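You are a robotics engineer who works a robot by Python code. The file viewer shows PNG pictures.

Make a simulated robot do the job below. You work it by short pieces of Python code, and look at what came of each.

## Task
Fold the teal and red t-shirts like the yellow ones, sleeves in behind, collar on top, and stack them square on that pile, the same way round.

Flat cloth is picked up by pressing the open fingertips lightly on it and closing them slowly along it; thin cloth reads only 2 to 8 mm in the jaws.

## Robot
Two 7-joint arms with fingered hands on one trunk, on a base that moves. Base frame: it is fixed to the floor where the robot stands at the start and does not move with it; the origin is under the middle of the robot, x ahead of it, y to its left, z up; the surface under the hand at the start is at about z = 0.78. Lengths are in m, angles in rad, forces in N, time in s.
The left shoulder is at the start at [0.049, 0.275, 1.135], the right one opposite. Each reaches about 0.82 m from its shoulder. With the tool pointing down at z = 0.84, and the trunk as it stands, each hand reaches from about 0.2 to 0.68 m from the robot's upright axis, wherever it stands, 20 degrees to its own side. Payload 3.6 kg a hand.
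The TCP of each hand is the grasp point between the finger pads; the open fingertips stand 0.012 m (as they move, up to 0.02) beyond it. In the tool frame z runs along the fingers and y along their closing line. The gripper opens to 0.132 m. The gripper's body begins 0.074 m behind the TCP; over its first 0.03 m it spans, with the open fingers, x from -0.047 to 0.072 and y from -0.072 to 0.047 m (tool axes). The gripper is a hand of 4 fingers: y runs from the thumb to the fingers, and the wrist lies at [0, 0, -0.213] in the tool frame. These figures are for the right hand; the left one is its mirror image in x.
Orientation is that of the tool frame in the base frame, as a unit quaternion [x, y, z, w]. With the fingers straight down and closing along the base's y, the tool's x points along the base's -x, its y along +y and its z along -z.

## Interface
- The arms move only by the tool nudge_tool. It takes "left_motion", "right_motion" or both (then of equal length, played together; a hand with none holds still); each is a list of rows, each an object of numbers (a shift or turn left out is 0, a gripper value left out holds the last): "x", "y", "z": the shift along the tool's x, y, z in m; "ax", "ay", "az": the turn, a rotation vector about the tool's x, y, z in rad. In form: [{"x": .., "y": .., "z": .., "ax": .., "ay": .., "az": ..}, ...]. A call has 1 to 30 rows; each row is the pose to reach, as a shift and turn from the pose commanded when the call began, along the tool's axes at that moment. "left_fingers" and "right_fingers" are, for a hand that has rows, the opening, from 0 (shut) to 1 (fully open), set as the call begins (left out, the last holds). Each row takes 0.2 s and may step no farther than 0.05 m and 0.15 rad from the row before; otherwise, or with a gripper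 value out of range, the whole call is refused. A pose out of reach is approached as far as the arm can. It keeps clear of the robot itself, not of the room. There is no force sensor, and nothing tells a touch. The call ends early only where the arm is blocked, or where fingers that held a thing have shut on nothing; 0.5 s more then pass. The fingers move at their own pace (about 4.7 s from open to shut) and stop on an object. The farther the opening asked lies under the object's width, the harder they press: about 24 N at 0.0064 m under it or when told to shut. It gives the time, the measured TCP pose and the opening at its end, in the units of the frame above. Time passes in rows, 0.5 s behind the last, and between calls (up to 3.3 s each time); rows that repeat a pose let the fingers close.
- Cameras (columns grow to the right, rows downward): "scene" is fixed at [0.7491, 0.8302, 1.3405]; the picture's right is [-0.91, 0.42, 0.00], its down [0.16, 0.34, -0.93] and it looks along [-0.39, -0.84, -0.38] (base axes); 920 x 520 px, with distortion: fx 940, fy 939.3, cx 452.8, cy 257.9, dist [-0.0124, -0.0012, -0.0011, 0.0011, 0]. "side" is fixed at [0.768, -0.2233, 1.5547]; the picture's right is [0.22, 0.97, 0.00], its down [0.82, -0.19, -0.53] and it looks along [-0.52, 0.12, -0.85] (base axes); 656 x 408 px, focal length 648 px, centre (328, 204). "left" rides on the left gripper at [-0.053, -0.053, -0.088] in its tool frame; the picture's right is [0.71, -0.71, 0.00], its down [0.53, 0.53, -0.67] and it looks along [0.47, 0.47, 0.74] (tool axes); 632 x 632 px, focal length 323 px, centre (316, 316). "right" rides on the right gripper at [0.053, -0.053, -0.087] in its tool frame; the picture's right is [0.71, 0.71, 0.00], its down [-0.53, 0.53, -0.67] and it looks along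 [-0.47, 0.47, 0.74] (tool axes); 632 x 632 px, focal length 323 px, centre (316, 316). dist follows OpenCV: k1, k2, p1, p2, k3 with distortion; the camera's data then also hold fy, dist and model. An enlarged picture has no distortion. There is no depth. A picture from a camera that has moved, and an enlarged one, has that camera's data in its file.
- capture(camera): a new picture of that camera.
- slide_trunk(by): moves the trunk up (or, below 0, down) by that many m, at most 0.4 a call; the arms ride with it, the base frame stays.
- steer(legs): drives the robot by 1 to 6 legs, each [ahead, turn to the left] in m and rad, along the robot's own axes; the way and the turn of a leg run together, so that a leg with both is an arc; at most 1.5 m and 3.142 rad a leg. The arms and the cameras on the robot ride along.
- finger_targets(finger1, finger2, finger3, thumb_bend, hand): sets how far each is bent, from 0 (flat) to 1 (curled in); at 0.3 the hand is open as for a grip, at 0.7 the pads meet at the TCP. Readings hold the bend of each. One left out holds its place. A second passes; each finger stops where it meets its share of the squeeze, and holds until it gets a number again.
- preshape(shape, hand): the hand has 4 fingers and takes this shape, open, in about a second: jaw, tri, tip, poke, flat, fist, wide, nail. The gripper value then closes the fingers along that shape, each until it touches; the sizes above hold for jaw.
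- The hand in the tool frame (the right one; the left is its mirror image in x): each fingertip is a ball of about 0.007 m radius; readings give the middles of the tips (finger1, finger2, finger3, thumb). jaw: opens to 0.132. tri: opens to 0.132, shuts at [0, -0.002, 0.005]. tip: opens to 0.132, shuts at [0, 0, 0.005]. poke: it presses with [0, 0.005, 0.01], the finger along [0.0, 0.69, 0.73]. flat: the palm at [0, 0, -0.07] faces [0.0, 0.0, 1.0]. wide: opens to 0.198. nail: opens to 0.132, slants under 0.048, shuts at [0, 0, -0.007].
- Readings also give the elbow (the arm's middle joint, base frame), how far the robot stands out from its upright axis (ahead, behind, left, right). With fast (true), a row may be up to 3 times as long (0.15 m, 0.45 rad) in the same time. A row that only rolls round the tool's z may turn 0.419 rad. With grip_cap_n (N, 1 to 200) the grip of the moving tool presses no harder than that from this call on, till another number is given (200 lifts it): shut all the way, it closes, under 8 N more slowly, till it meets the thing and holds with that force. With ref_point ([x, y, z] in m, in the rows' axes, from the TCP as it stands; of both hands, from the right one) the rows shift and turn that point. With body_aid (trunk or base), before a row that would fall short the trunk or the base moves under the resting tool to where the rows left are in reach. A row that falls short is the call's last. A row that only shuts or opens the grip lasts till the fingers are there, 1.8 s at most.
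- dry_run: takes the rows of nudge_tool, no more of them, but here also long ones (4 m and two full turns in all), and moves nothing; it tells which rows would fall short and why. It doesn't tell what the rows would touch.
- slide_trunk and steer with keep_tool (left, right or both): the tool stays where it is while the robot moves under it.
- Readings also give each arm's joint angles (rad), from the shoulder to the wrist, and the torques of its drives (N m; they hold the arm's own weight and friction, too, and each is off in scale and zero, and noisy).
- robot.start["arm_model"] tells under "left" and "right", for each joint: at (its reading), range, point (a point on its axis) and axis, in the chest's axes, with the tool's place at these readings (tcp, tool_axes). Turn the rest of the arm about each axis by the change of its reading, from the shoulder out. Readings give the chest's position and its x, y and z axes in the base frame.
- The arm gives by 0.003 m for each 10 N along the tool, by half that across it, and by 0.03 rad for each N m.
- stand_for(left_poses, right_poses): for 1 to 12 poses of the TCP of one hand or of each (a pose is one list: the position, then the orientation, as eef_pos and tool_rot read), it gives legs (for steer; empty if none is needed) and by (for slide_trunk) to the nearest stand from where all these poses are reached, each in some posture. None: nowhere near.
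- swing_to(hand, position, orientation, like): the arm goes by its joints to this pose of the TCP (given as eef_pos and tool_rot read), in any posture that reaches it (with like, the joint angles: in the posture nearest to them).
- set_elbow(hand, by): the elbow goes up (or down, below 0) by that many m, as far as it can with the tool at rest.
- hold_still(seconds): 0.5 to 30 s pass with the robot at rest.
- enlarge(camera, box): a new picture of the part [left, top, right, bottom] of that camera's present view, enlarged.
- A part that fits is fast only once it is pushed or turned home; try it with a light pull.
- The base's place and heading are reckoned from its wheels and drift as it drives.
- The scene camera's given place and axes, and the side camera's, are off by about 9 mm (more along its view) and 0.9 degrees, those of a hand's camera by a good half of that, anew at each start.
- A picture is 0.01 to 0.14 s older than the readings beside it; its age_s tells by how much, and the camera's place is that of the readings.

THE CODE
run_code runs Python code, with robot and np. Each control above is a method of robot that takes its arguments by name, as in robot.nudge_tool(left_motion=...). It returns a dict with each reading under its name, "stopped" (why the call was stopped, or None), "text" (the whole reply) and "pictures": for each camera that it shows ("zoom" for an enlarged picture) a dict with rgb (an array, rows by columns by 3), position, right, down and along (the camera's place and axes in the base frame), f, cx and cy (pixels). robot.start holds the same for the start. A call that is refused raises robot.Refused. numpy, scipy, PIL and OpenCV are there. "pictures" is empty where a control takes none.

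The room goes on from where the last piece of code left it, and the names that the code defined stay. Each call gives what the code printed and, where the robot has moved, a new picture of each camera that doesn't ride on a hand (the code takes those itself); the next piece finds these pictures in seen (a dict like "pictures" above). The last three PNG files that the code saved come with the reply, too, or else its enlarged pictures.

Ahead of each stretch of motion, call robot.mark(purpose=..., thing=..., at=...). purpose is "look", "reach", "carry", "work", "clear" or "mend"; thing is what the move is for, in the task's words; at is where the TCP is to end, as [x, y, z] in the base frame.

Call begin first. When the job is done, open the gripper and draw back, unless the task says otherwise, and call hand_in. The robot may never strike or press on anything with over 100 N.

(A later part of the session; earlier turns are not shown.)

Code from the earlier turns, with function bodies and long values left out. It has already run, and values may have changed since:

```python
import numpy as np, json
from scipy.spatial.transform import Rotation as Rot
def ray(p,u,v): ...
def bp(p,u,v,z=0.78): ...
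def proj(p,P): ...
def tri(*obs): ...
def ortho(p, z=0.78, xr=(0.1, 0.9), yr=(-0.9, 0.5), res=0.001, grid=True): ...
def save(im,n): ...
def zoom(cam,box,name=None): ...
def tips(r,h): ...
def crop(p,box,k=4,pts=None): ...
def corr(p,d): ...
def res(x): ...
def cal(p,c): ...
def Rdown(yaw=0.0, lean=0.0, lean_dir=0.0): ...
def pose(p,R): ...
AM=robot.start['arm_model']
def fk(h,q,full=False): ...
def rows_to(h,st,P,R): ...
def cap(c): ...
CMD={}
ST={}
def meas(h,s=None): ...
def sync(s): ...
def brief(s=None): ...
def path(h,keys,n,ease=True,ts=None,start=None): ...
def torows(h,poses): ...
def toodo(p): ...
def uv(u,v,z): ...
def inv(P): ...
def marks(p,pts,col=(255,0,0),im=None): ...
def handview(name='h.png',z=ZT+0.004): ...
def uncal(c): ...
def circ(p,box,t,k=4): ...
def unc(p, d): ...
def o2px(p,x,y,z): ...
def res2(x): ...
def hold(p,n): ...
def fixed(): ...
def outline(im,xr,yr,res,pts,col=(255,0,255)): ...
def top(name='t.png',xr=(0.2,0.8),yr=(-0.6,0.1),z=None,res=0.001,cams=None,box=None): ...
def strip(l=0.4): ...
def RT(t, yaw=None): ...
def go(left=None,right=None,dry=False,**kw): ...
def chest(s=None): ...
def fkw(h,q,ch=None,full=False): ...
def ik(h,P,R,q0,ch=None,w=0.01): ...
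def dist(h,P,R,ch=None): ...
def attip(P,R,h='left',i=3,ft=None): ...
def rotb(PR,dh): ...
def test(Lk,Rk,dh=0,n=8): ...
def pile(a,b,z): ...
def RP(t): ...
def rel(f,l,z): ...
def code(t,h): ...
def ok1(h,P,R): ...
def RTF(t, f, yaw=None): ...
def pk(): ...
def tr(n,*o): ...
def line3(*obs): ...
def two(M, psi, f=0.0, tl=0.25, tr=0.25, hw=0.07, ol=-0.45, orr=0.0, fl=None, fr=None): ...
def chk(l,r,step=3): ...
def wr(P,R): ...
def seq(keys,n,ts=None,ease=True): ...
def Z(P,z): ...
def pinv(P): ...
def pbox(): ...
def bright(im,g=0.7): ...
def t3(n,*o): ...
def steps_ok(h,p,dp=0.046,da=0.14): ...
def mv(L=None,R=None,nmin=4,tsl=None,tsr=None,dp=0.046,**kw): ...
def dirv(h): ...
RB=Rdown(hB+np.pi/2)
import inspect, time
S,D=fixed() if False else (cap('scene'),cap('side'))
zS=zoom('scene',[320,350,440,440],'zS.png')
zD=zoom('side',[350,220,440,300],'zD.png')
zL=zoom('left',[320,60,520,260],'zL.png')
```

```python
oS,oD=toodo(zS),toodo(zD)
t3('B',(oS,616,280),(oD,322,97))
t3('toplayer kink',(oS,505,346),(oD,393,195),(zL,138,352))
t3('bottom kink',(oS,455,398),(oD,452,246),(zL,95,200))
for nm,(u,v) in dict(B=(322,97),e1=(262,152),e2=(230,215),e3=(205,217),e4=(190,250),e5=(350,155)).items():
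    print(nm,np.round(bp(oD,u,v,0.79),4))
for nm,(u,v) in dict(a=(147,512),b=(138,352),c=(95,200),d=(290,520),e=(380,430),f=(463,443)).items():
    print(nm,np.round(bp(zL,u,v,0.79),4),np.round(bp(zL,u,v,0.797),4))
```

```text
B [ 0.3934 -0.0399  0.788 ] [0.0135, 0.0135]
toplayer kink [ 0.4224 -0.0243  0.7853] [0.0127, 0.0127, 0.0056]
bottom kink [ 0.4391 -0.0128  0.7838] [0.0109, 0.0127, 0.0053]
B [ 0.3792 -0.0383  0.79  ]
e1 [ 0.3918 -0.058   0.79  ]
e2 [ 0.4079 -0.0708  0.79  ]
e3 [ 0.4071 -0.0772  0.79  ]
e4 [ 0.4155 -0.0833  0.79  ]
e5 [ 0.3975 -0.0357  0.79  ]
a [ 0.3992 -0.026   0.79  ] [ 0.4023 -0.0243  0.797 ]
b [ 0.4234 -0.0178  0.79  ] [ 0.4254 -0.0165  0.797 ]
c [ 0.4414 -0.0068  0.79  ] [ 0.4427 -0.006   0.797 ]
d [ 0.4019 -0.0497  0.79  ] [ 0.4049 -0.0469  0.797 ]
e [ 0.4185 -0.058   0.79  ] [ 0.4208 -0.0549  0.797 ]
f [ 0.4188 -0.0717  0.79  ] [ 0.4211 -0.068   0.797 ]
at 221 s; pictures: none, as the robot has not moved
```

```python
import linecache
def src(f):
    try: return inspect.getsource(f)
    except Exception as e:
        c=f.__code__; L=linecache.getlines(c.co_filename); i=c.co_firstlineno-1; out=[L[i]]
        for l in L[i+1:]:
            if l.strip() and not l.startswith((' ','\t')): break
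            out.append(l)
        return ''.join(out)
for n in ['cap','cal','toodo','zoom','top','fixed','handview','go','mv','path','torows','dist','wr','two','seq','chk','test','attip','Rdown','RT','RTF','sync','rel','pile']:
    print(src(globals()[n]))
```

```text
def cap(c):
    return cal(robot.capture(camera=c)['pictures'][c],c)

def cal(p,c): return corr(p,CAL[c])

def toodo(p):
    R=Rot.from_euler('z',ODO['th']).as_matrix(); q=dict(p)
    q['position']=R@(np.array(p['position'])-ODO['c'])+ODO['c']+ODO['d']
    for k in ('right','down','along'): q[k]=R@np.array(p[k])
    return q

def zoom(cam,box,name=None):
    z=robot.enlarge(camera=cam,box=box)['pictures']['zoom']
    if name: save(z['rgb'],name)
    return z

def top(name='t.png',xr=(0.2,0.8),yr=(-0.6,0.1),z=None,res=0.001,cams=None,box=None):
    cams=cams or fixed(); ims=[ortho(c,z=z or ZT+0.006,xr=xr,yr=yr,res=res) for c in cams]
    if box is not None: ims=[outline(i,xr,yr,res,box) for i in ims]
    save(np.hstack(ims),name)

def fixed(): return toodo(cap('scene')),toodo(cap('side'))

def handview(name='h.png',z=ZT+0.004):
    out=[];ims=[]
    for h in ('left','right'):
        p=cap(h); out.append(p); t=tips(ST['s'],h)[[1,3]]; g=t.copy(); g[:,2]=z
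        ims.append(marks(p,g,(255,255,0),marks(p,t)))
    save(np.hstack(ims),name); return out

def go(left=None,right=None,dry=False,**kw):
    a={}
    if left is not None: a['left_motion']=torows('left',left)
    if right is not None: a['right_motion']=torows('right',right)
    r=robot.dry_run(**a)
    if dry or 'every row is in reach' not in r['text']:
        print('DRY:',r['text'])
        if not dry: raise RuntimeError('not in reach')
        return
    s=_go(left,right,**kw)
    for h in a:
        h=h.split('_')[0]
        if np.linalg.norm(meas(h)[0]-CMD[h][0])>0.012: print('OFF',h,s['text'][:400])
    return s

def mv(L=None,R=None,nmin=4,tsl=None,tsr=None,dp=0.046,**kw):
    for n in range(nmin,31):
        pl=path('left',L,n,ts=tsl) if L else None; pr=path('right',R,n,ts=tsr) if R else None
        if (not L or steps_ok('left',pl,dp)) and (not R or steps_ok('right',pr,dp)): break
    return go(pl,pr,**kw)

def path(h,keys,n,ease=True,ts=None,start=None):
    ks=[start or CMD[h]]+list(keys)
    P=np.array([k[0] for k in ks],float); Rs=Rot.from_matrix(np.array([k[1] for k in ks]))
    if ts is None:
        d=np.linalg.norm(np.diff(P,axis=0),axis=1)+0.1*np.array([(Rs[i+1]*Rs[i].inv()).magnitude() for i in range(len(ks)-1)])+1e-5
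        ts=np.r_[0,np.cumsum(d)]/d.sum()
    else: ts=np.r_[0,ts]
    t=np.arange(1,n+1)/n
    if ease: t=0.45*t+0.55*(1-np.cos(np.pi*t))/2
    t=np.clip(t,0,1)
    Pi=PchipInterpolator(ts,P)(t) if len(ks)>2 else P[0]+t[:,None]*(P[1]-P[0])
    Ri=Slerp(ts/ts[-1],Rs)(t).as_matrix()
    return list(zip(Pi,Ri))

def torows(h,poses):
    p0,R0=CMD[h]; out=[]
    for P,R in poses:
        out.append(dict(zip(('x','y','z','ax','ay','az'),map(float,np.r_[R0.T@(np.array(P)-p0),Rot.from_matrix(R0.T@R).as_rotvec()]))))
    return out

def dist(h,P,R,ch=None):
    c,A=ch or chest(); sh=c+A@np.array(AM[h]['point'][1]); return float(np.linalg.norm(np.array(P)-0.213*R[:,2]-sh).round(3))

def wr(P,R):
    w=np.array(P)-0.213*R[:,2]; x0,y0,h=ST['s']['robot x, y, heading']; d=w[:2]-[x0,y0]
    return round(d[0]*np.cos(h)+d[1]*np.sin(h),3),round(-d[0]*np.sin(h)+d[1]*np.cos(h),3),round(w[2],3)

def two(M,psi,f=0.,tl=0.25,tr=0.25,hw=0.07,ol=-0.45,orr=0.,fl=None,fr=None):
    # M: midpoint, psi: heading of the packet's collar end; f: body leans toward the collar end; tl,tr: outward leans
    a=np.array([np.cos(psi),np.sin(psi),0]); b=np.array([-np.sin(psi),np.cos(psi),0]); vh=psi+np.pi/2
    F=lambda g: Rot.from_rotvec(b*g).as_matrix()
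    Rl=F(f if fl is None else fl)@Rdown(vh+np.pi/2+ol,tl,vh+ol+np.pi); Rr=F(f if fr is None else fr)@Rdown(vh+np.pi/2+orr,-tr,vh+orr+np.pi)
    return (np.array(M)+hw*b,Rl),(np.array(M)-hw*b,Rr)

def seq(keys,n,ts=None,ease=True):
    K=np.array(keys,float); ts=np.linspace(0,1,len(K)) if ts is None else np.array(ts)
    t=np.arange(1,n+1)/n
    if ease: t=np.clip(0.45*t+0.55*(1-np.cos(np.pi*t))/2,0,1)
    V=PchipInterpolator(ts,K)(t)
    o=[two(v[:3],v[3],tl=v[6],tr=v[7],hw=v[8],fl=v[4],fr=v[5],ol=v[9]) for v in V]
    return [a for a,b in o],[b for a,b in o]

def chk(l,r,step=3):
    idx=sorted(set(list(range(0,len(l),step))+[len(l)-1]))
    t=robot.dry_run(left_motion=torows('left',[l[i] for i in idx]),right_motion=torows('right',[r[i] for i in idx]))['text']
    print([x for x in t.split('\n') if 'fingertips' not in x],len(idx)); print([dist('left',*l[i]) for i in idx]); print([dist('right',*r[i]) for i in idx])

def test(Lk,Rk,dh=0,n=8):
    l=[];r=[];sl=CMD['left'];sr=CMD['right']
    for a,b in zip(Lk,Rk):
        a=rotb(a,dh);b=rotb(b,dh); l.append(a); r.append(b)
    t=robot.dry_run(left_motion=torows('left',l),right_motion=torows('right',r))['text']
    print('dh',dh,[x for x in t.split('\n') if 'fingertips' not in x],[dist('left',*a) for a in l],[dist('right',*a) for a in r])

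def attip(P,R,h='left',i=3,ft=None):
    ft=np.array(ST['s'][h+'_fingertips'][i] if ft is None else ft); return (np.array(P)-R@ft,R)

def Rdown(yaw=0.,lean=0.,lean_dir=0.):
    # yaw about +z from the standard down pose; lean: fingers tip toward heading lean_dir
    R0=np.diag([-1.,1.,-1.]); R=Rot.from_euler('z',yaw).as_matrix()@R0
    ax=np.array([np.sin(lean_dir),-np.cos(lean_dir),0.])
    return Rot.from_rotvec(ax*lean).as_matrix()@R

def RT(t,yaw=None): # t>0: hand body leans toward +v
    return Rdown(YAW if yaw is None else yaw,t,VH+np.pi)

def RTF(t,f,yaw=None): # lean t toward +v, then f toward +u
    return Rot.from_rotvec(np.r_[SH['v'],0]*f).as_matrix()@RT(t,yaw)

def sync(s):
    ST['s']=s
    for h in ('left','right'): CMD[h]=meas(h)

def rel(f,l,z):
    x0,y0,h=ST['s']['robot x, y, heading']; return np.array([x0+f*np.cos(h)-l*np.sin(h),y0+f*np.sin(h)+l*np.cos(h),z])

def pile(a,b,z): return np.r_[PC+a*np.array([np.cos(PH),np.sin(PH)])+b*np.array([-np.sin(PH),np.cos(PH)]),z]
at 221 s; pictures: none, as the robot has not moved
```

```python
def zm(cam,box,name=None):
    z=cal(zoom(cam,box,name),cam)
    return toodo(z) if cam in('scene','side') else z
oS,oD,oL=toodo(cal(zS,'scene')),toodo(cal(zD,'side')),cal(zL,'left')
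t3('B',(oS,616,280),(oD,322,97))
t3('toplayer kink',(oS,505,346),(oD,393,195),(oL,138,352))
t3('bottom kink',(oS,455,398),(oD,452,246),(oL,95,200))
for nm,(u,v) in dict(B=(322,97),e1=(262,152),e2=(230,215),e3=(205,217),e4=(190,250),e5=(350,155)).items():
    print(nm,np.round(bp(oD,u,v,0.79),4))
for nm,(u,v) in dict(a=(147,512),b=(138,352),c=(95,200),d=(290,520),e=(380,430),f=(463,443)).items():
    print(nm,np.round(bp(oL,u,v,0.79),4),np.round(bp(oL,u,v,0.797),4))
```

```text
B [ 0.3872 -0.0303  0.7945] [0.0002, 0.0002]
toplayer kink [ 0.4161 -0.0185  0.792 ] [0.0008, 0.0013, 0.0012]
bottom kink [ 0.432  -0.0077  0.7903] [0.0018, 0.0014, 0.0006]
B [ 0.3846 -0.0292  0.79  ]
e1 [ 0.397  -0.0487  0.79  ]
e2 [ 0.4129 -0.0614  0.79  ]
e3 [ 0.4121 -0.0679  0.79  ]
e4 [ 0.4203 -0.0739  0.79  ]
e5 [ 0.4027 -0.0266  0.79  ]
a [ 0.3921 -0.0256  0.79  ] [ 0.3952 -0.0238  0.797 ]
b [ 0.4151 -0.0178  0.79  ] [ 0.4172 -0.0164  0.797 ]
c [ 0.4324 -0.0073  0.79  ] [ 0.4336 -0.0064  0.797 ]
d [ 0.3946 -0.0482  0.79  ] [ 0.3976 -0.0454  0.797 ]
e [ 0.4105 -0.0562  0.79  ] [ 0.4127 -0.053   0.797 ]
f [ 0.4107 -0.0693  0.79  ] [ 0.413  -0.0655  0.797 ]
at 221 s; pictures: none, as the robot has not moved
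```

```python
B=np.array([0.3872,-0.0303,0]); dB=np.array([np.cos(np.radians(-35)),np.sin(np.radians(-35)),0])
c0=B+0.007*dB
robot.mark(purpose='reach',thing='hem corner of the red t-shirt',at=[float(c0[0]),float(c0[1]),0.7935])
s=mv(L=[(Z(c0,0.825),RB),(Z(c0,0.7935),RB)],nmin=6,dp=0.03)
Lh=cap('left'); save(Lh['rgb'],'l0.png')
s=go(left=path('left',[(Z(c0+0.008*dB,0.7935),RB)],8),lf=0.0)
brief()
zS=zm('scene',[320,350,440,440],'zS.png')
Lh=cap('left'); save(Lh['rgb'],'l1.png')
```

```text
t 223.5 stopped None base [0.0683, -0.2145, -0.025] chest [0.0764, -0.2142, 1.1045]
left [ 0.3946 -0.0355  0.7965] err [ 1.7 -1.2  3. ] [-0.001 -0.012 -0.004] w 0.03 bend [0.08, 0.61, 0.05, 0.61] 
   q [1.517, 0.958, -1.768, 2.269, -1.834, 1.127, 1.066] tq [9.35, 2.12, 2.87, 0.86, 0.21, 0.1, 0.09] elbow [0.39, 0.2229, 1.1408] 
   tips [[0.4481, 0.0401, 0.8045], [0.3776, -0.0237, 0.791], [0.3395, -0.1143, 0.8047], [0.4116, -0.0477, 0.7917]]
right [ 0.5305 -0.1756  0.9201] err [ 0.5 -0.6  0.1] [ 0.002 -0.001 -0.003] w 0.009 bend [0.27, 0.73, 0.18, 0.63] 
   q [1.918, 0.272, -1.672, 1.229, -1.154, 1.286, 0.794] tq [10.37, 4.67, 4.34, -2.66, -0.06, -0.06, -0.03] elbow [0.409, -0.4289, 1.2039] 
   tips [[0.5619, -0.2435, 0.9164], [0.5334, -0.1743, 0.9163], [0.496, -0.0998, 0.9193], [0.544, -0.1696, 0.9172]]
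t 227.7 stopped None base [0.0683, -0.2145, -0.025] chest [0.0761, -0.214, 1.1043]
left [ 0.3985 -0.0383  0.7968] err [-1.   0.6  3.3] [ 0.003 -0.005 -0.001] w 0.0 bend [0.21, 0.7, 0.23, 0.7] 
   q [1.522, 0.946, -1.761, 2.244, -1.81, 1.131, 1.049] tq [10.49, 1.6, 4.02, -0.99, -0.7, -0.27, 0.12] elbow [0.3921, 0.22, 1.1412] 
   tips [[0.4446, 0.0275, 0.7959], [0.394, -0.0359, 0.7908], [0.353, -0.1033, 0.7927], [0.4017, -0.0403, 0.7924]]
right [ 0.5302 -0.1754  0.9203] err [ 0.2 -0.4  0.3] [ 0.002 -0.001 -0.003] w 0.009 bend [0.27, 0.73, 0.18, 0.63] 
   q [1.918, 0.272, -1.672, 1.229, -1.154, 1.286, 0.794] tq [10.96, 4.79, 4.56, -2.72, -0.07, -0.03, -0.06] elbow [0.409, -0.4289, 1.2039] 
   tips [[0.5616, -0.2433, 0.9166], [0.5331, -0.1741, 0.9165], [0.4957, -0.0996, 0.9195], [0.5437, -0.1694, 0.9174]]
t 227.7 stopped None base [0.0683, -0.2145, -0.025] chest [0.0761, -0.214, 1.1043]
left [ 0.3985 -0.0383  0.7968] err [-1.   0.6  3.3] [ 0.003 -0.005 -0.001] w 0.0 bend [0.21, 0.7, 0.23, 0.7] 
   q [1.522, 0.946, -1.761, 2.244, -1.81, 1.131, 1.049] tq [10.49, 1.6, 4.02, -0.99, -0.7, -0.27, 0.12] elbow [0.3921, 0.22, 1.1412] 
   tips [[0.4446, 0.0275, 0.7959], [0.394, -0.0359, 0.7908], [0.353, -0.1033, 0.7927], [0.4017, -0.0403, 0.7924]]
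right [ 0.5302 -0.1754  0.9203] err [ 0.2 -0.4  0.3] [ 0.002 -0.001 -0.003] w 0.009 bend [0.27, 0.73, 0.18, 0.63] 
   q [1.918, 0.272, -1.672, 1.229, -1.154, 1.286, 0.794] tq [10.96, 4.79, 4.56, -2.72, -0.07, -0.03, -0.06] elbow [0.409, -0.4289, 1.2039] 
   tips [[0.5616, -0.2433, 0.9166], [0.5331, -0.1741, 0.9165], [0.4957, -0.0996, 0.9195], [0.5437, -0.1694, 0.9174]]
at 230 s; pictures: scene, side, l0.png, zS.png, l1.png
```

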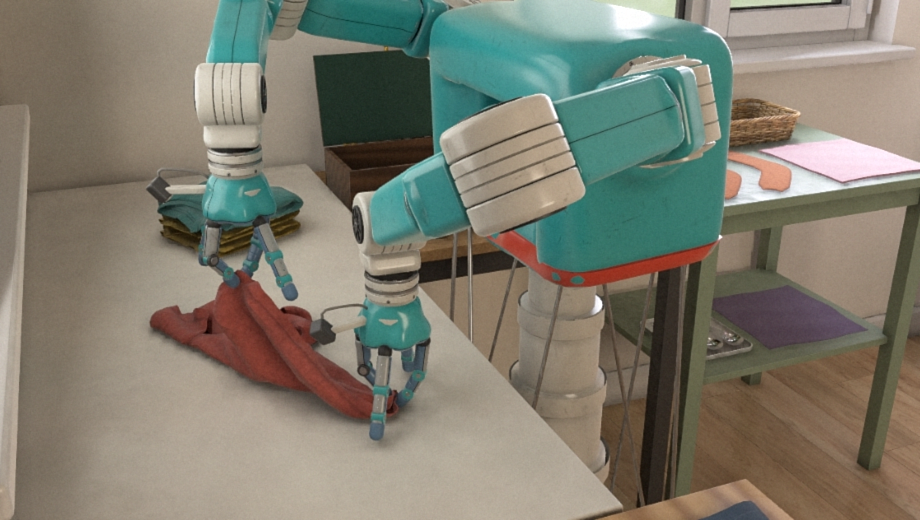

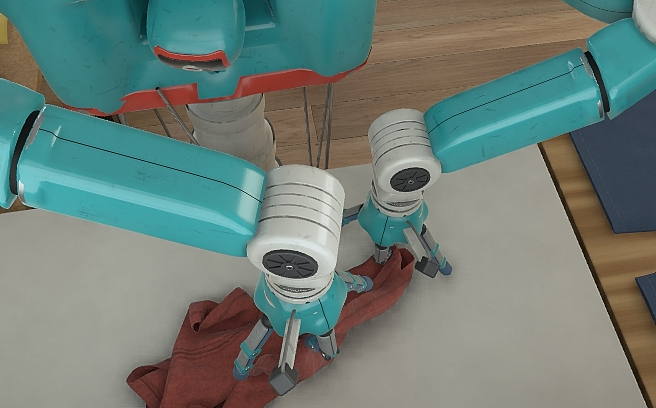

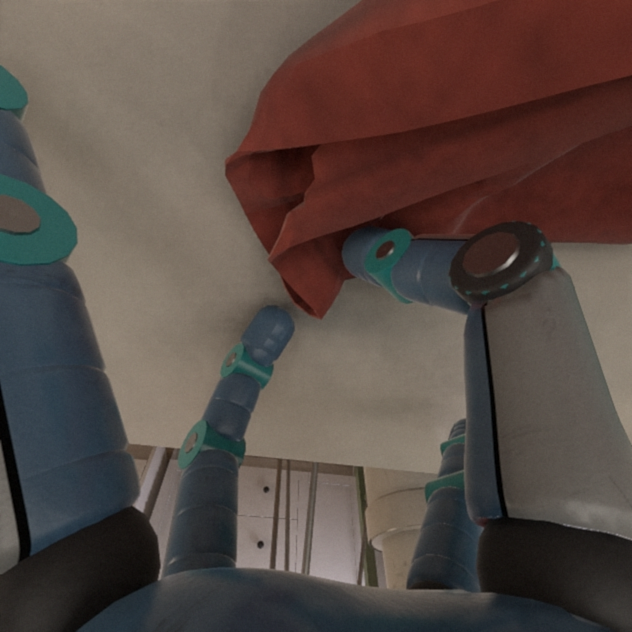

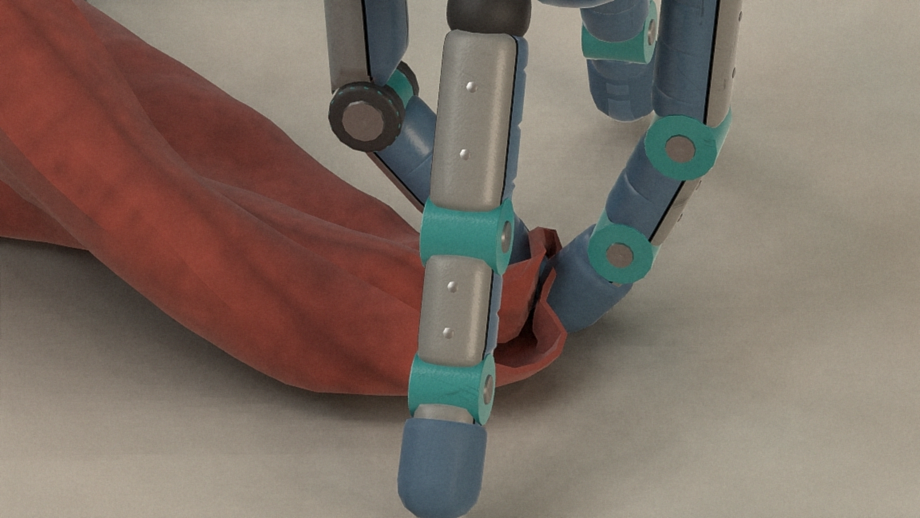

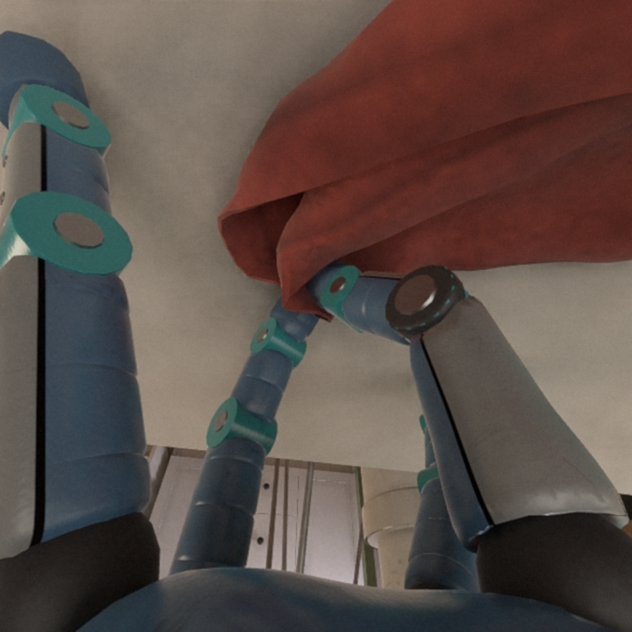

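```python
def RL(yaw,by=0.,bx=0.):
    # body leans toward +Y by 'by' and toward +X by 'bx'
    return Rot.from_rotvec([-by,bx,0]).as_matrix()@Rdown(np.radians(yaw))
print(np.round(-RL(0,0.3,0.1)[:,2],3))
for y,zz,byl in[(-0.38,1.24,0.4),(-0.42,1.24,0.5),(-0.45,1.24,0.6),(-0.45,1.24,0.8)]:
    Lk=[(np.array([0.39,-0.07,0.90]),RL(45,0.1)),(np.array([0.37,-0.2,1.08]),RL(35,0.3)),(np.array([0.355,y,zz]),RL(30,byl))]
    Rk=[(np.array([0.55,-0.2,0.98]),RL(122,0.0,-0.1)),(np.array([0.59,-0.28,1.10]),RL(135,0.1,-0.2)),(np.array([0.615,y,zz]),RL(150,0.3,-0.25))]
    test(Lk,Rk)
print(src(rotb))
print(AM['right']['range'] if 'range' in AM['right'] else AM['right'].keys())
```

```text
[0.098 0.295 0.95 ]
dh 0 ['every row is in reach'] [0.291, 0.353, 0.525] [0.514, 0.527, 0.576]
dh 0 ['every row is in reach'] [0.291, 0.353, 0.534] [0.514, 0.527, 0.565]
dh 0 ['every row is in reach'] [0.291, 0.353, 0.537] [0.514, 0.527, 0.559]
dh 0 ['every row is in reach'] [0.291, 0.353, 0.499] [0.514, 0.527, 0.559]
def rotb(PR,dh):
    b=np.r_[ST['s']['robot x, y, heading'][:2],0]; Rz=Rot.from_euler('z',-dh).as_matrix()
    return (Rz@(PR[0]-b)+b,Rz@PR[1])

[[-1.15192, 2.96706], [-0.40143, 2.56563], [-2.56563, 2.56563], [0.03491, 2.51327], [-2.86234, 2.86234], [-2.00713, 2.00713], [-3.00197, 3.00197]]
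at 235 s; pictures: scene, side
```

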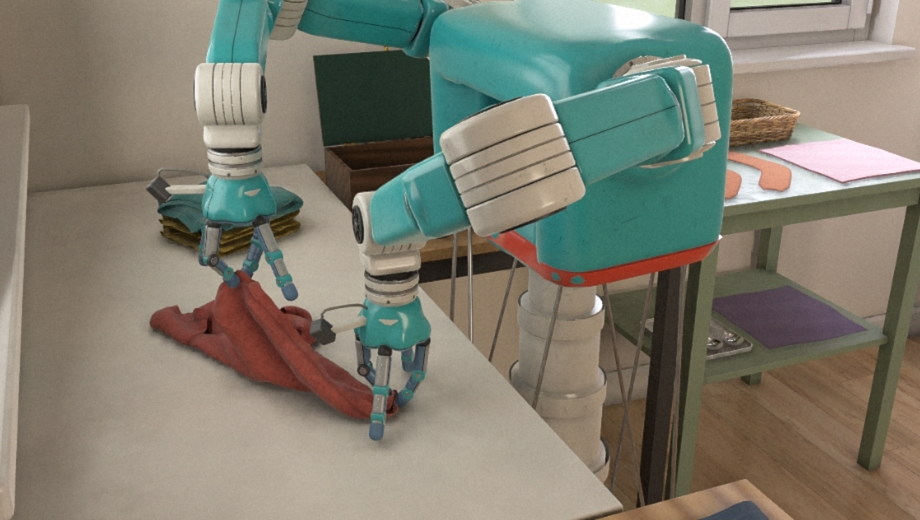

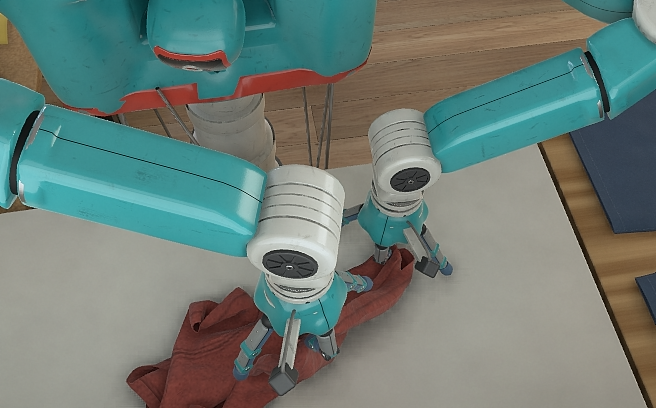

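```python
Lk=[(np.array([0.395,-0.06,0.88]),RL(47,0.08)),(np.array([0.375,-0.19,1.07]),RL(36,0.3)),(np.array([0.358,-0.42,1.24]),RL(30,0.5))]
Rk=[(np.array([0.545,-0.19,0.96]),RL(120,0.0,-0.06)),(np.array([0.59,-0.275,1.10]),RL(135,0.12,-0.2)),(np.array([0.613,-0.42,1.24]),RL(150,0.3,-0.25))]
ts=[0.2,0.56,1.0]
l=path('left',Lk,20,ts=ts); r=path('right',Rk,20,ts=ts)
print([round(float(np.linalg.norm(a[0]-b[0])),3) for a,b in zip(l,r)])
robot.mark(purpose='work',thing='red t-shirt (lift by the hem so that it hangs straight)',at=[0.358,-0.42,1.24])
s=go(l,r)
Lh,Rh=handview('h.png',0.79)
zS=zm('scene',[0,0,460,380],'zS.png')
```

```text
[0.224, 0.222, 0.219, 0.216, 0.214, 0.214, 0.216, 0.219, 0.224, 0.23, 0.233, 0.236, 0.24, 0.243, 0.246, 0.248, 0.251, 0.252, 0.254, 0.255]
t 241.4 stopped None base [0.0683, -0.2145, -0.025] chest [0.0768, -0.214, 1.1047]
left [ 0.3572 -0.4203  1.2392] err [-0.8 -0.3 -0.8] [-0.001 -0.002  0.003] w 0.0 bend [0.18, 0.7, 0.28, 0.7] 
   q [2.335, 0.276, -1.11, 1.18, -0.972, 1.351, 0.557] tq [11.4, 6.93, 4.87, -2.64, -0.01, -0.29, 0.07] elbow [0.3401, -0.0454, 1.3321] 
   tips [[0.4289, -0.3843, 1.2188], [0.3541, -0.4196, 1.232], [0.2926, -0.4556, 1.2534], [0.359, -0.4243, 1.237]]
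right [ 0.6129 -0.4196  1.2408] err [-0.1  0.4  0.8] [ 0.001  0.    -0.006] w 0.0085 bend [0.27, 0.74, 0.18, 0.63] 
   q [2.276, 0.684, -1.635, 0.944, -1.316, 1.868, -0.428] tq [10.66, 3.57, 3.44, -3.27, -0.21, -0.13, -0.01] elbow [0.345, -0.5209, 1.337] 
   tips [[0.6753, -0.4539, 1.2641], [0.6155, -0.418, 1.2369], [0.5449, -0.3824, 1.2103], [0.6214, -0.408, 1.2362]]
at 244 s; pictures: scene, side, h.png, zS.png
```

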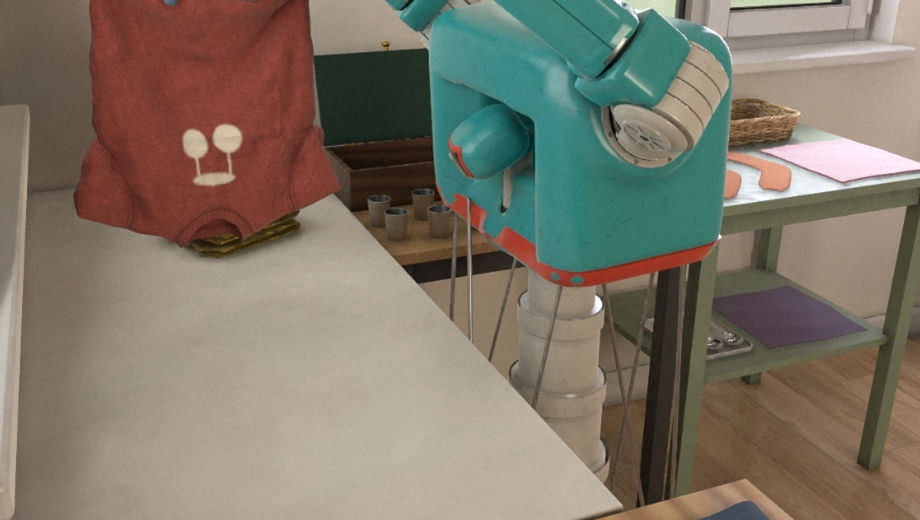

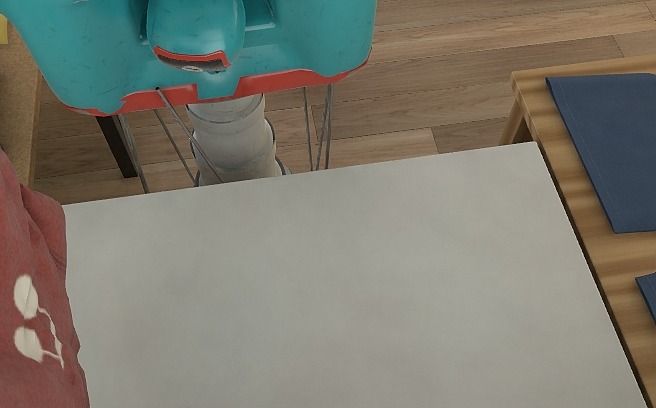

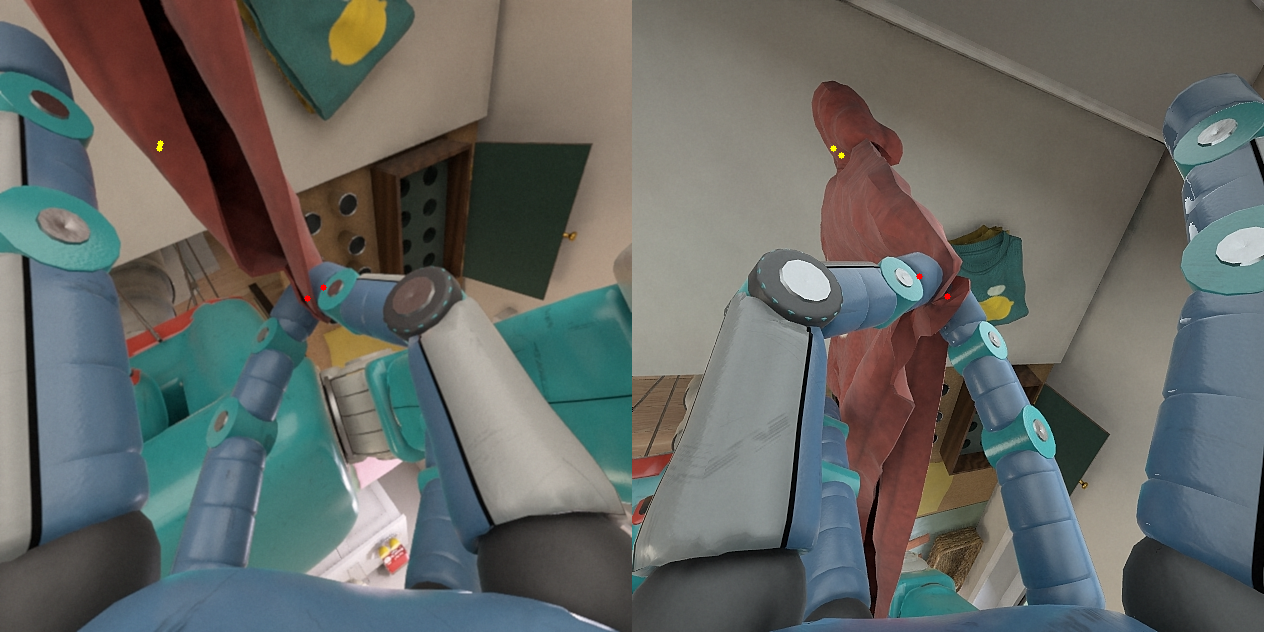

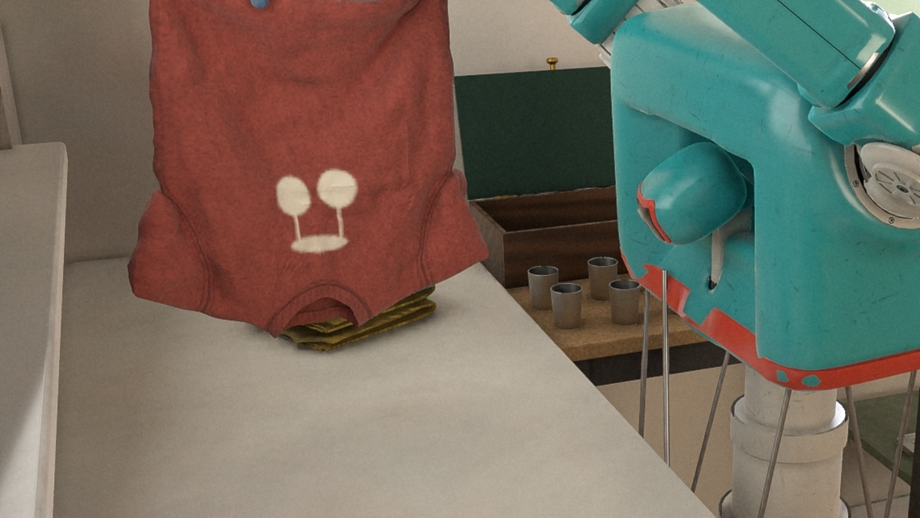

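```python
def ray(p,u,v):
    a=np.array(p['position']); b=bp(p,u,v,a[2]-0.3) ; d=b-a; return a,d/np.linalg.norm(d)
def bpy(p,u,v,y):
    d=np.array(p['along'])+(u-p['cx'])/p['f']*np.array(p['right'])+(v-p['cy'])/p['f']*np.array(p['down']); a=np.array(p['position'])
    return a+d*(y-a[1])/d[1]
for nm,(u,v) in dict(neckfar=(272,335),necknear=(362,325),shfar=(207,315),shnear=(432,285),cuffFar=(135,297),cuffFarTop=(128,262),cuffNear=(487,257),pitFar=(160,190),pitNear=(455,170),sideFar=(152,50),sideNear=(450,50),sideFar0=(153,0),sideNear0=(447,0)).items():
    print(nm,np.round(bpy(zS,u,v,-0.42),3))
z1=zm('scene',[60,110,360,270],'z1.png')
z2=zm('right',[150,50,350,250],'z2.png')
z3=zm('side',[0,130,200,408],'z3.png')
```

```text
neckfar [ 0.566 -0.42   0.869]
necknear [ 0.474 -0.42   0.866]
shfar [ 0.627 -0.42   0.9  ]
shnear [ 0.397 -0.42   0.899]
cuffFar [ 0.69  -0.42   0.928]
cuffFarTop [ 0.692 -0.42   0.964]
cuffNear [ 0.334 -0.42   0.922]
pitFar [ 0.654 -0.42   1.031]
pitNear [ 0.365 -0.42   1.021]
sideFar [ 0.645 -0.42   1.161]
sideNear [ 0.364 -0.42   1.144]
sideFar0 [ 0.638 -0.42   1.205]
sideNear0 [ 0.365 -0.42   1.193]
at 244 s; pictures: z1.png, z2.png, z3.png
```

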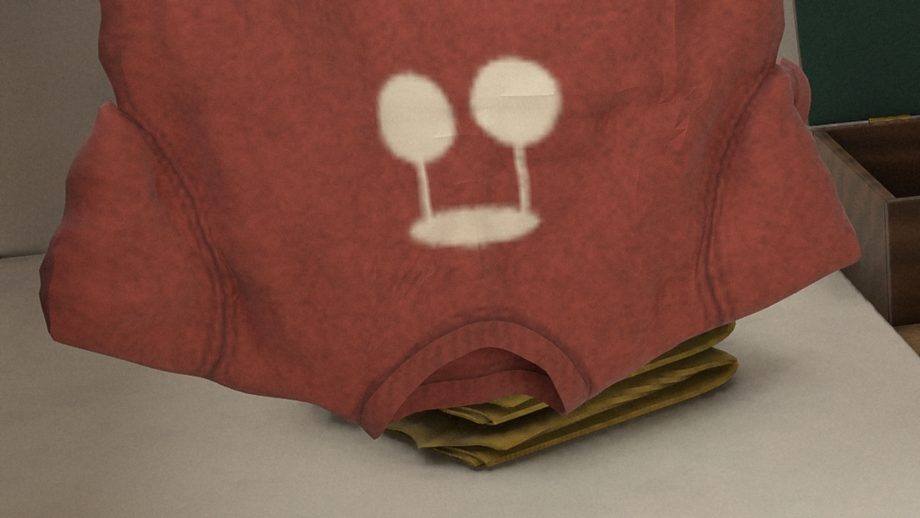

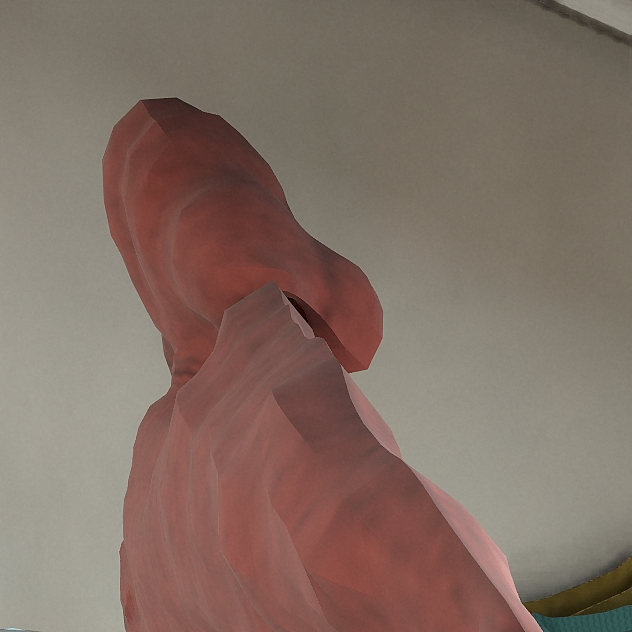

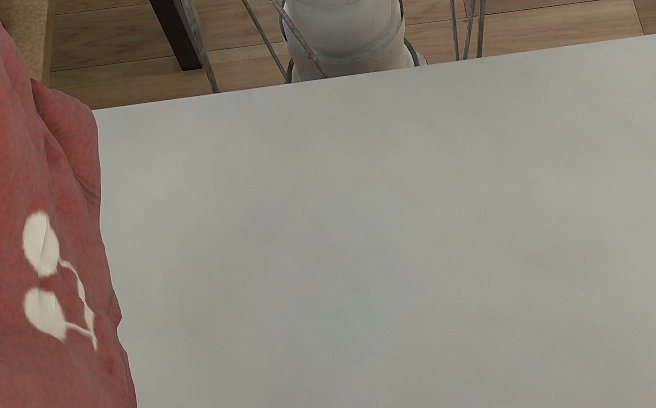

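```python
A_=lambda *a: np.array(a,float)
for y0,by in[(-0.46,0.6),(-0.48,0.7)]:
    Lk=[(A_(0.345,y0,1.19),RL(30,by)),(A_(0.342,y0+0.08,1.12),RL(30,by-0.1)),(A_(0.34,-0.28,1.02),RL(30,0.45)),(A_(0.34,-0.22,0.96),RL(30,0.45))]
    Rk=[(A_(0.605,y0,1.19),RL(150,0.3,-0.25)),(A_(0.604,y0+0.08,1.12),RL(150,0.3,-0.25)),(A_(0.603,-0.28,1.02),RL(150,0.25,-0.25)),(A_(0.603,-0.22,0.96),RL(150,0.2,-0.25))]
    test(Lk,Rk)
def rotb2(PR,dh):
    x0,y0,h=ST['s']['robot x, y, heading']; b=np.array([x0+0.055*np.cos(h),y0+0.055*np.sin(h),0]); Rz=Rot.from_euler('z',-dh).as_matrix()
    return (Rz@(PR[0]-b)+b,Rz@PR[1])
def test2(Lk,Rk,dh=0):
    l=[rotb2(a,dh) for a in Lk]; r=[rotb2(a,dh) for a in Rk]; a={}
    if l: a['left_motion']=torows('left',l)
    if r: a['right_motion']=torows('right',r)
    t=robot.dry_run(**a)['text']
    print('dh',dh,[x[:300] for x in t.split('\n') if 'fingertips' not in x],[dist('left',*a) for a in l],[dist('right',*a) for a in r])
for dh in (0.2,0.27,0.33):
  for ye,by,bx in[(-0.07,0.1,-0.25),(-0.07,-0.1,-0.2),(-0.05,0.0,-0.25)]:
    Lk=[(A_(0.34,-0.26,1.0),RL(30,0.45)),(A_(0.34,-0.15,0.89),RL(30,0.4)),(A_(0.34,ye,0.815),RL(30,0.3,-0.15))]
    Rk=[(A_(0.603,-0.26,1.0),RL(150,0.25,-0.25)),(A_(0.603,-0.15,0.89),RL(150,0.15,-0.25)),(A_(0.603,ye,0.815),RL(150,by,bx))]
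    print(ye,by,bx,end=' '); test2(Lk,Rk,dh)
```

```text
dh 0 ['every row is in reach'] [0.515, 0.44, 0.34, 0.288] [0.522, 0.511, 0.521, 0.541]
dh 0 ['every row is in reach'] [0.511, 0.437, 0.34, 0.288] [0.518, 0.504, 0.521, 0.541]
-0.07 0.1 -0.25 dh 0.2 ["right hand would fall short: row 3 (row 3: the arm would meet the robot's body; short by 0.023 m and 0.017 rad; the last pose is in reach with the trunk moved by -0.05 m; with body_aid the robot looks for a place from which the rows are in reach)"] [0.357, 0.302, 0.274] [0.482, 0.534, 0.593]
-0.07 -0.1 -0.2 dh 0.2 ['every row is in reach'] [0.357, 0.302, 0.274] [0.482, 0.534, 0.569]
-0.05 0.0 -0.25 dh 0.2 ["right hand would fall short: row 3 (row 3: the arm would meet the robot's body; short by 0.025 m and 0.035 rad; the last pose is in reach with the trunk moved by -0.05 m; with body_aid the robot looks for a place from which the rows are in reach)"] [0.357, 0.302, 0.271] [0.482, 0.534, 0.592]
-0.07 0.1 -0.25 dh 0.27 ['every row is in reach'] [0.369, 0.317, 0.29] [0.464, 0.518, 0.578]
-0.07 -0.1 -0.2 dh 0.27 ['every row is in reach'] [0.369, 0.317, 0.29] [0.464, 0.518, 0.553]
-0.05 0.0 -0.25 dh 0.27 ['every row is in reach'] [0.369, 0.317, 0.287] [0.464, 0.518, 0.577]
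-0.07 0.1 -0.25 dh 0.33 ['every row is in reach'] [0.378, 0.33, 0.303] [0.449, 0.504, 0.565]
-0.07 -0.1 -0.2 dh 0.33 ['every row is in reach'] [0.378, 0.33, 0.303] [0.449, 0.504, 0.54]
-0.05 0.0 -0.25 dh 0.33 ['every row is in reach'] [0.378, 0.33, 0.301] [0.449, 0.504, 0.564]
at 244 s; pictures: scene, side
```

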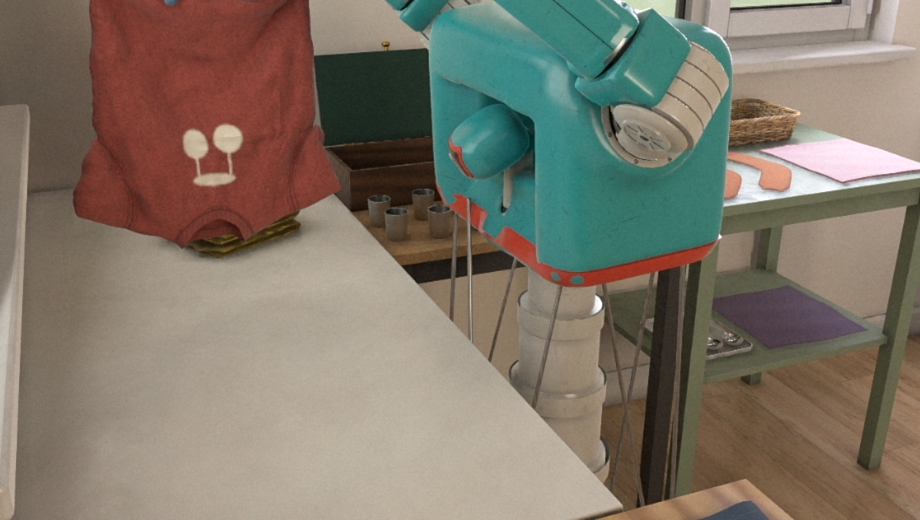

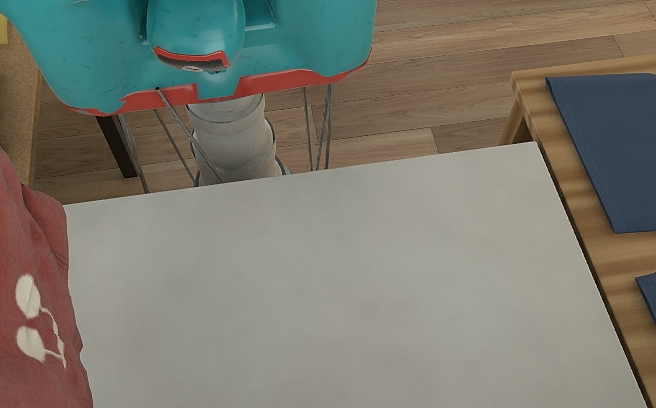

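```python
Lk=[(A_(0.348,-0.478,1.195),RL(30,0.7)),(A_(0.345,-0.445,1.155),RL(30,0.66)),(A_(0.342,-0.36,1.085),RL(30,0.55)),(A_(0.342,-0.25,1.0),RL(30,0.45))]
Rk=[(A_(0.608,-0.478,1.195),RL(150,0.3,-0.25)),(A_(0.607,-0.445,1.155),RL(150,0.3,-0.25)),(A_(0.606,-0.36,1.085),RL(150,0.28,-0.25)),(A_(0.606,-0.25,1.0),RL(150,0.22,-0.25))]
ts=[0.27,0.45,0.70,1.0]
l=path('left',Lk,22,ts=ts); r=path('right',Rk,22,ts=ts)
robot.mark(purpose='work',thing='red t-shirt (lay it flat, face down)',at=[0.342,-0.25,1.0])
s=go(l,r)
zS=zm('scene',[20,100,480,380],'zS.png')
Lh,Rh=handview('h.png',0.79)
```

```text
t 249.5 stopped None base [0.0683, -0.2145, -0.025] chest [0.0768, -0.2139, 1.1057]
left [ 0.3414 -0.2494  0.9997] err [-0.6  0.6 -0.3] [0.001 0.001 0.001] w 0.0 bend [0.18, 0.7, 0.28, 0.7] 
   q [2.112, 0.737, -1.588, 2.241, -1.328, 0.726, 0.88] tq [11.63, 2.29, 4.87, -1.64, -0.12, -0.24, 0.12] elbow [0.3819, 0.1088, 1.2989] 
   tips [[0.4131, -0.2125, 0.981], [0.3382, -0.2483, 0.9925], [0.2768, -0.2853, 1.0123], [0.3432, -0.2533, 0.9973]]
right [ 0.6058 -0.2496  1.0004] err [-0.2  0.4  0.4] [-0.001 -0.001 -0.002] w 0.0085 bend [0.27, 0.74, 0.18, 0.63] 
   q [2.014, 0.36, -1.674, 1.176, -1.368, 1.475, 0.099] tq [11.09, 5.66, 4.15, -3.05, -0.29, -0.17, 0.04] elbow [0.3999, -0.4461, 1.243] 
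   tips [[0.6687, -0.2847, 1.021], [0.6084, -0.2477, 0.9966], [0.5373, -0.2111, 0.9728], [0.6141, -0.2376, 0.9967]]
at 250 s; pictures: scene, side, zS.png, h.png
```

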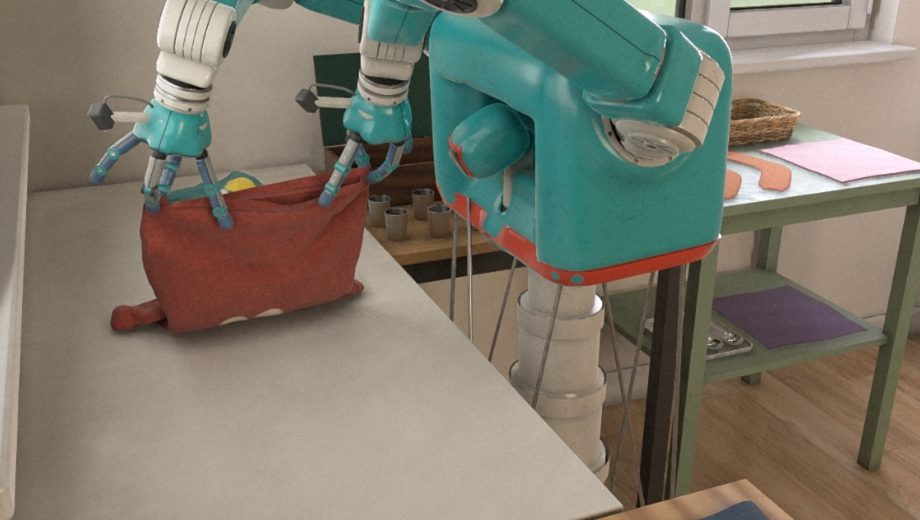

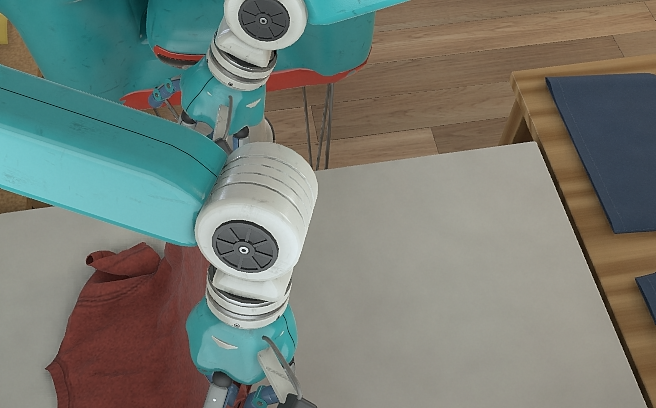

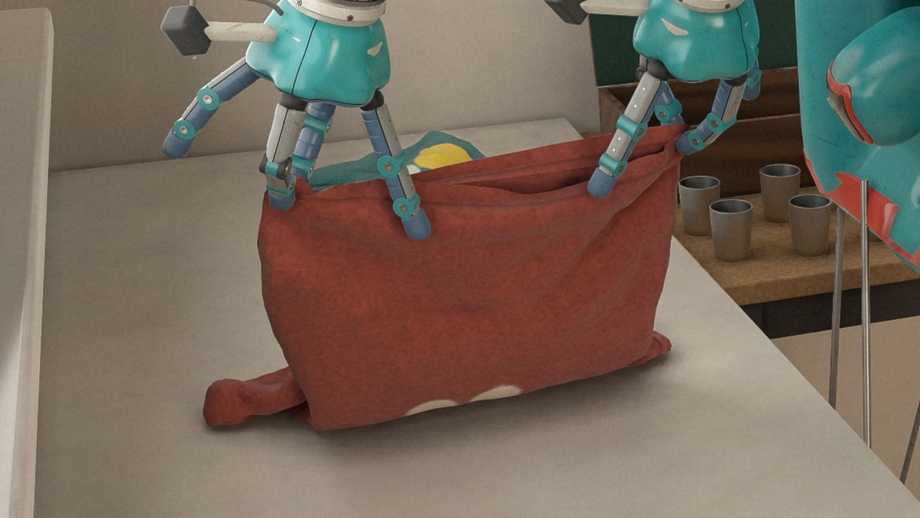

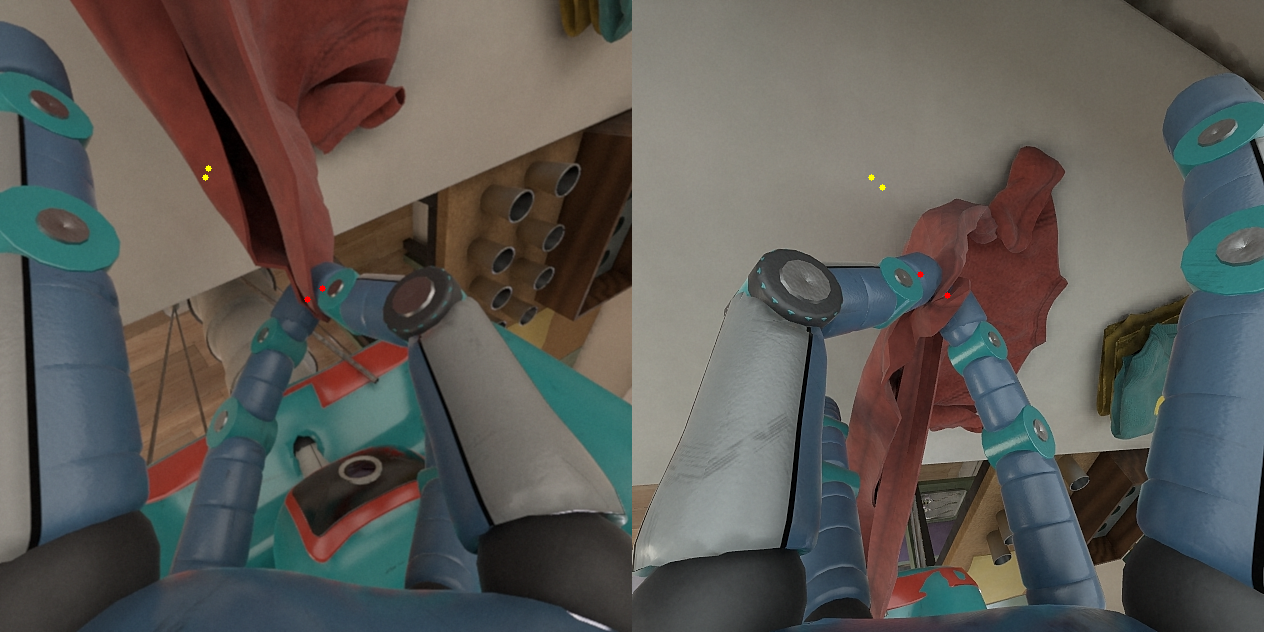

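```python
print([k for k in ST['s'].keys()])
print(ST['s']['text'][:1800])
S,D=fixed()
for nm,(u,v) in dict(greenleg2=(868,468)).items(): print(nm,np.round(bp(S,u,v,0.0),3))
for nm,(u,v,z) in dict(greenTopNear=(722,208,0.76),greenTopR=(918,180,0.76),gleg1=(700,290,0.62)).items(): print(nm,np.round(bp(S,u,v,z),3))
for nm,(u,v) in dict(black1=(660,300),black2=(655,495),g1a=(705,280),g1b=(685,480)).items(): print(nm,[np.round(bpy(S,u,v,y),3) for y in(-0.53,-0.6)])
```

```text
['stopped', 'text', 'time', 'left_eef_pos', 'left_tool_rot', 'left_gripper_width', 'left_shape', 'left_bend', 'left_fingertips', 'left_joint angles', 'left_joint torques', 'left_elbow', 'right_eef_pos', 'right_tool_rot', 'right_gripper_width', 'right_shape', 'right_bend', 'right_fingertips', 'right_joint angles', 'right_joint torques', 'right_elbow', "left joints allow a turn about the tool's z of", "right joints allow a turn about the tool's z of", 'trunk travel left (down, up)', 'robot x, y, heading', 'stands out', 'chest position', 'chest axes', 'pictures']
time: 249.5
left_eef_pos: [0.3414, -0.2494, 0.9997]
left_tool_rot: [-0.253, 0.941, -0.215, -0.058]
left_gripper_width: 0.0
left_shape: tip
left_bend: [0.18, 0.7, 0.28, 0.7]
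left_fingertips: [[-0.0828, -0.0002, 0.0008], [0.0007, 0.0051, 0.006], [0.0748, -0.0003, 0.0043], [-0.0003, -0.003, 0.0038]]
left_joint angles: [2.112, 0.737, -1.588, 2.241, -1.328, 0.726, 0.88]
left_joint torques: [11.63, 2.29, 4.87, -1.64, -0.12, -0.24, 0.12]
left_elbow: [0.3819, 0.1088, 1.2989]
right_eef_pos: [0.6058, -0.2496, 1.0004]
right_tool_rot: [0.952, -0.256, 0.149, 0.074]
right_gripper_width: 0.0085
right_shape: tip
right_bend: [0.27, 0.74, 0.18, 0.63]
right_fingertips: [[0.0748, -0.0006, 0.0036], [0.0, -0.0032, 0.0038], [-0.0833, 0.0001, 0.0009], [0.0001, -0.0148, 0.0029]]
right_joint angles: [2.014, 0.36, -1.674, 1.176, -1.368, 1.475, 0.099]
right_joint torques: [11.09, 5.66, 4.15, -3.05, -0.29, -0.17, 0.04]
right_elbow: [0.3999, -0.4461, 1.243]
left joints allow a turn about the tool's z of: [3.84, -4.189]
right joints allow a turn about the tool's z of: [2.967, -2.967]
trunk travel left (down, up): [-0.382, 0.293]
robot x, y, heading: [0.0683, -0.2145, -0.025]
stands out: [0.62, 0.25, 0.4, 0.34]
chest position: [0.0768, -0.2139, 1.1057]
chest axes: [[0.9987, -0.0207, -0.0464], [0.0207, 0.9998, 0.0002], [0.0464, -0.0011, 0.9989]]
Traceback (most recent call last):
  File "code103", line 2, in ray
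    a=np.array(p['position']); b=bp(p,u,v,a[2]-0.3) ; d=b-a; return a,d/np.linalg.norm(d)
                                 ~~^^^^^^^^^^^^^^^^
  File "code2", line 13, in bp
    o,d=ray(p,u,v); return o+d*(z-o[2])/d[2]
        ~~~^^^^^^^
  File "code103", line 2, in ray
    a=np.array(p['position']); b=bp(p,u,v,a[2]-0.3) ; d=b-a; return a,d/np.linalg.norm(d)
                                 ~~^^^^^^^^^^^^^^^^
  File "code2", line 13, in bp
    o,d=ray(p,u,v); return o+d*(z-o[2])/d[2]
        ~~~^^^^^^^
RecursionError: maximum recursion depth exceeded
at 250 s; pictures: none, as the robot has not moved
```

```python
L2=linecache.getlines('code2')
exec(''.join(L2[2:11]))
def bpy(p,u,v,y):
    o,d=ray(p,u,v); return o+d*(y-o[1])/d[1]
S,D=fixed()
for nm,(u,v) in dict(greenleg2=(868,468)).items(): print(nm,np.round(bp(S,u,v,0.0),3))
for nm,(u,v,z) in dict(greenTopNear=(722,208,0.76),greenTopR=(918,180,0.76)).items(): print(nm,np.round(bp(S,u,v,z),3))
for nm,(u,v) in dict(black1=(660,300),black2=(655,495),g1a=(705,280),g1b=(685,480)).items(): print(nm,[np.round(bpy(S,u,v,y),3) for y in(-0.53,-0.6)])
z1=zm('scene',[560,330,920,520],'z1.png')
```

```text
greenleg2 [-1.025 -0.487  0.   ]
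greenTopNear [-0.455 -0.488  0.76 ]
greenTopR [-0.957 -0.463  0.76 ]
black1 [array([-0.363, -0.53 ,  0.565]), array([-0.42 , -0.6  ,  0.524])]
black2 [array([-0.406, -0.53 ,  0.081]), array([-0.464, -0.6  ,  0.016])]
g1a [array([-0.472, -0.53 ,  0.589]), array([-0.535, -0.6  ,  0.55 ])]
g1b [array([-0.486, -0.53 ,  0.097]), array([-0.549, -0.6  ,  0.032])]
at 250 s; pictures: z1.png
```

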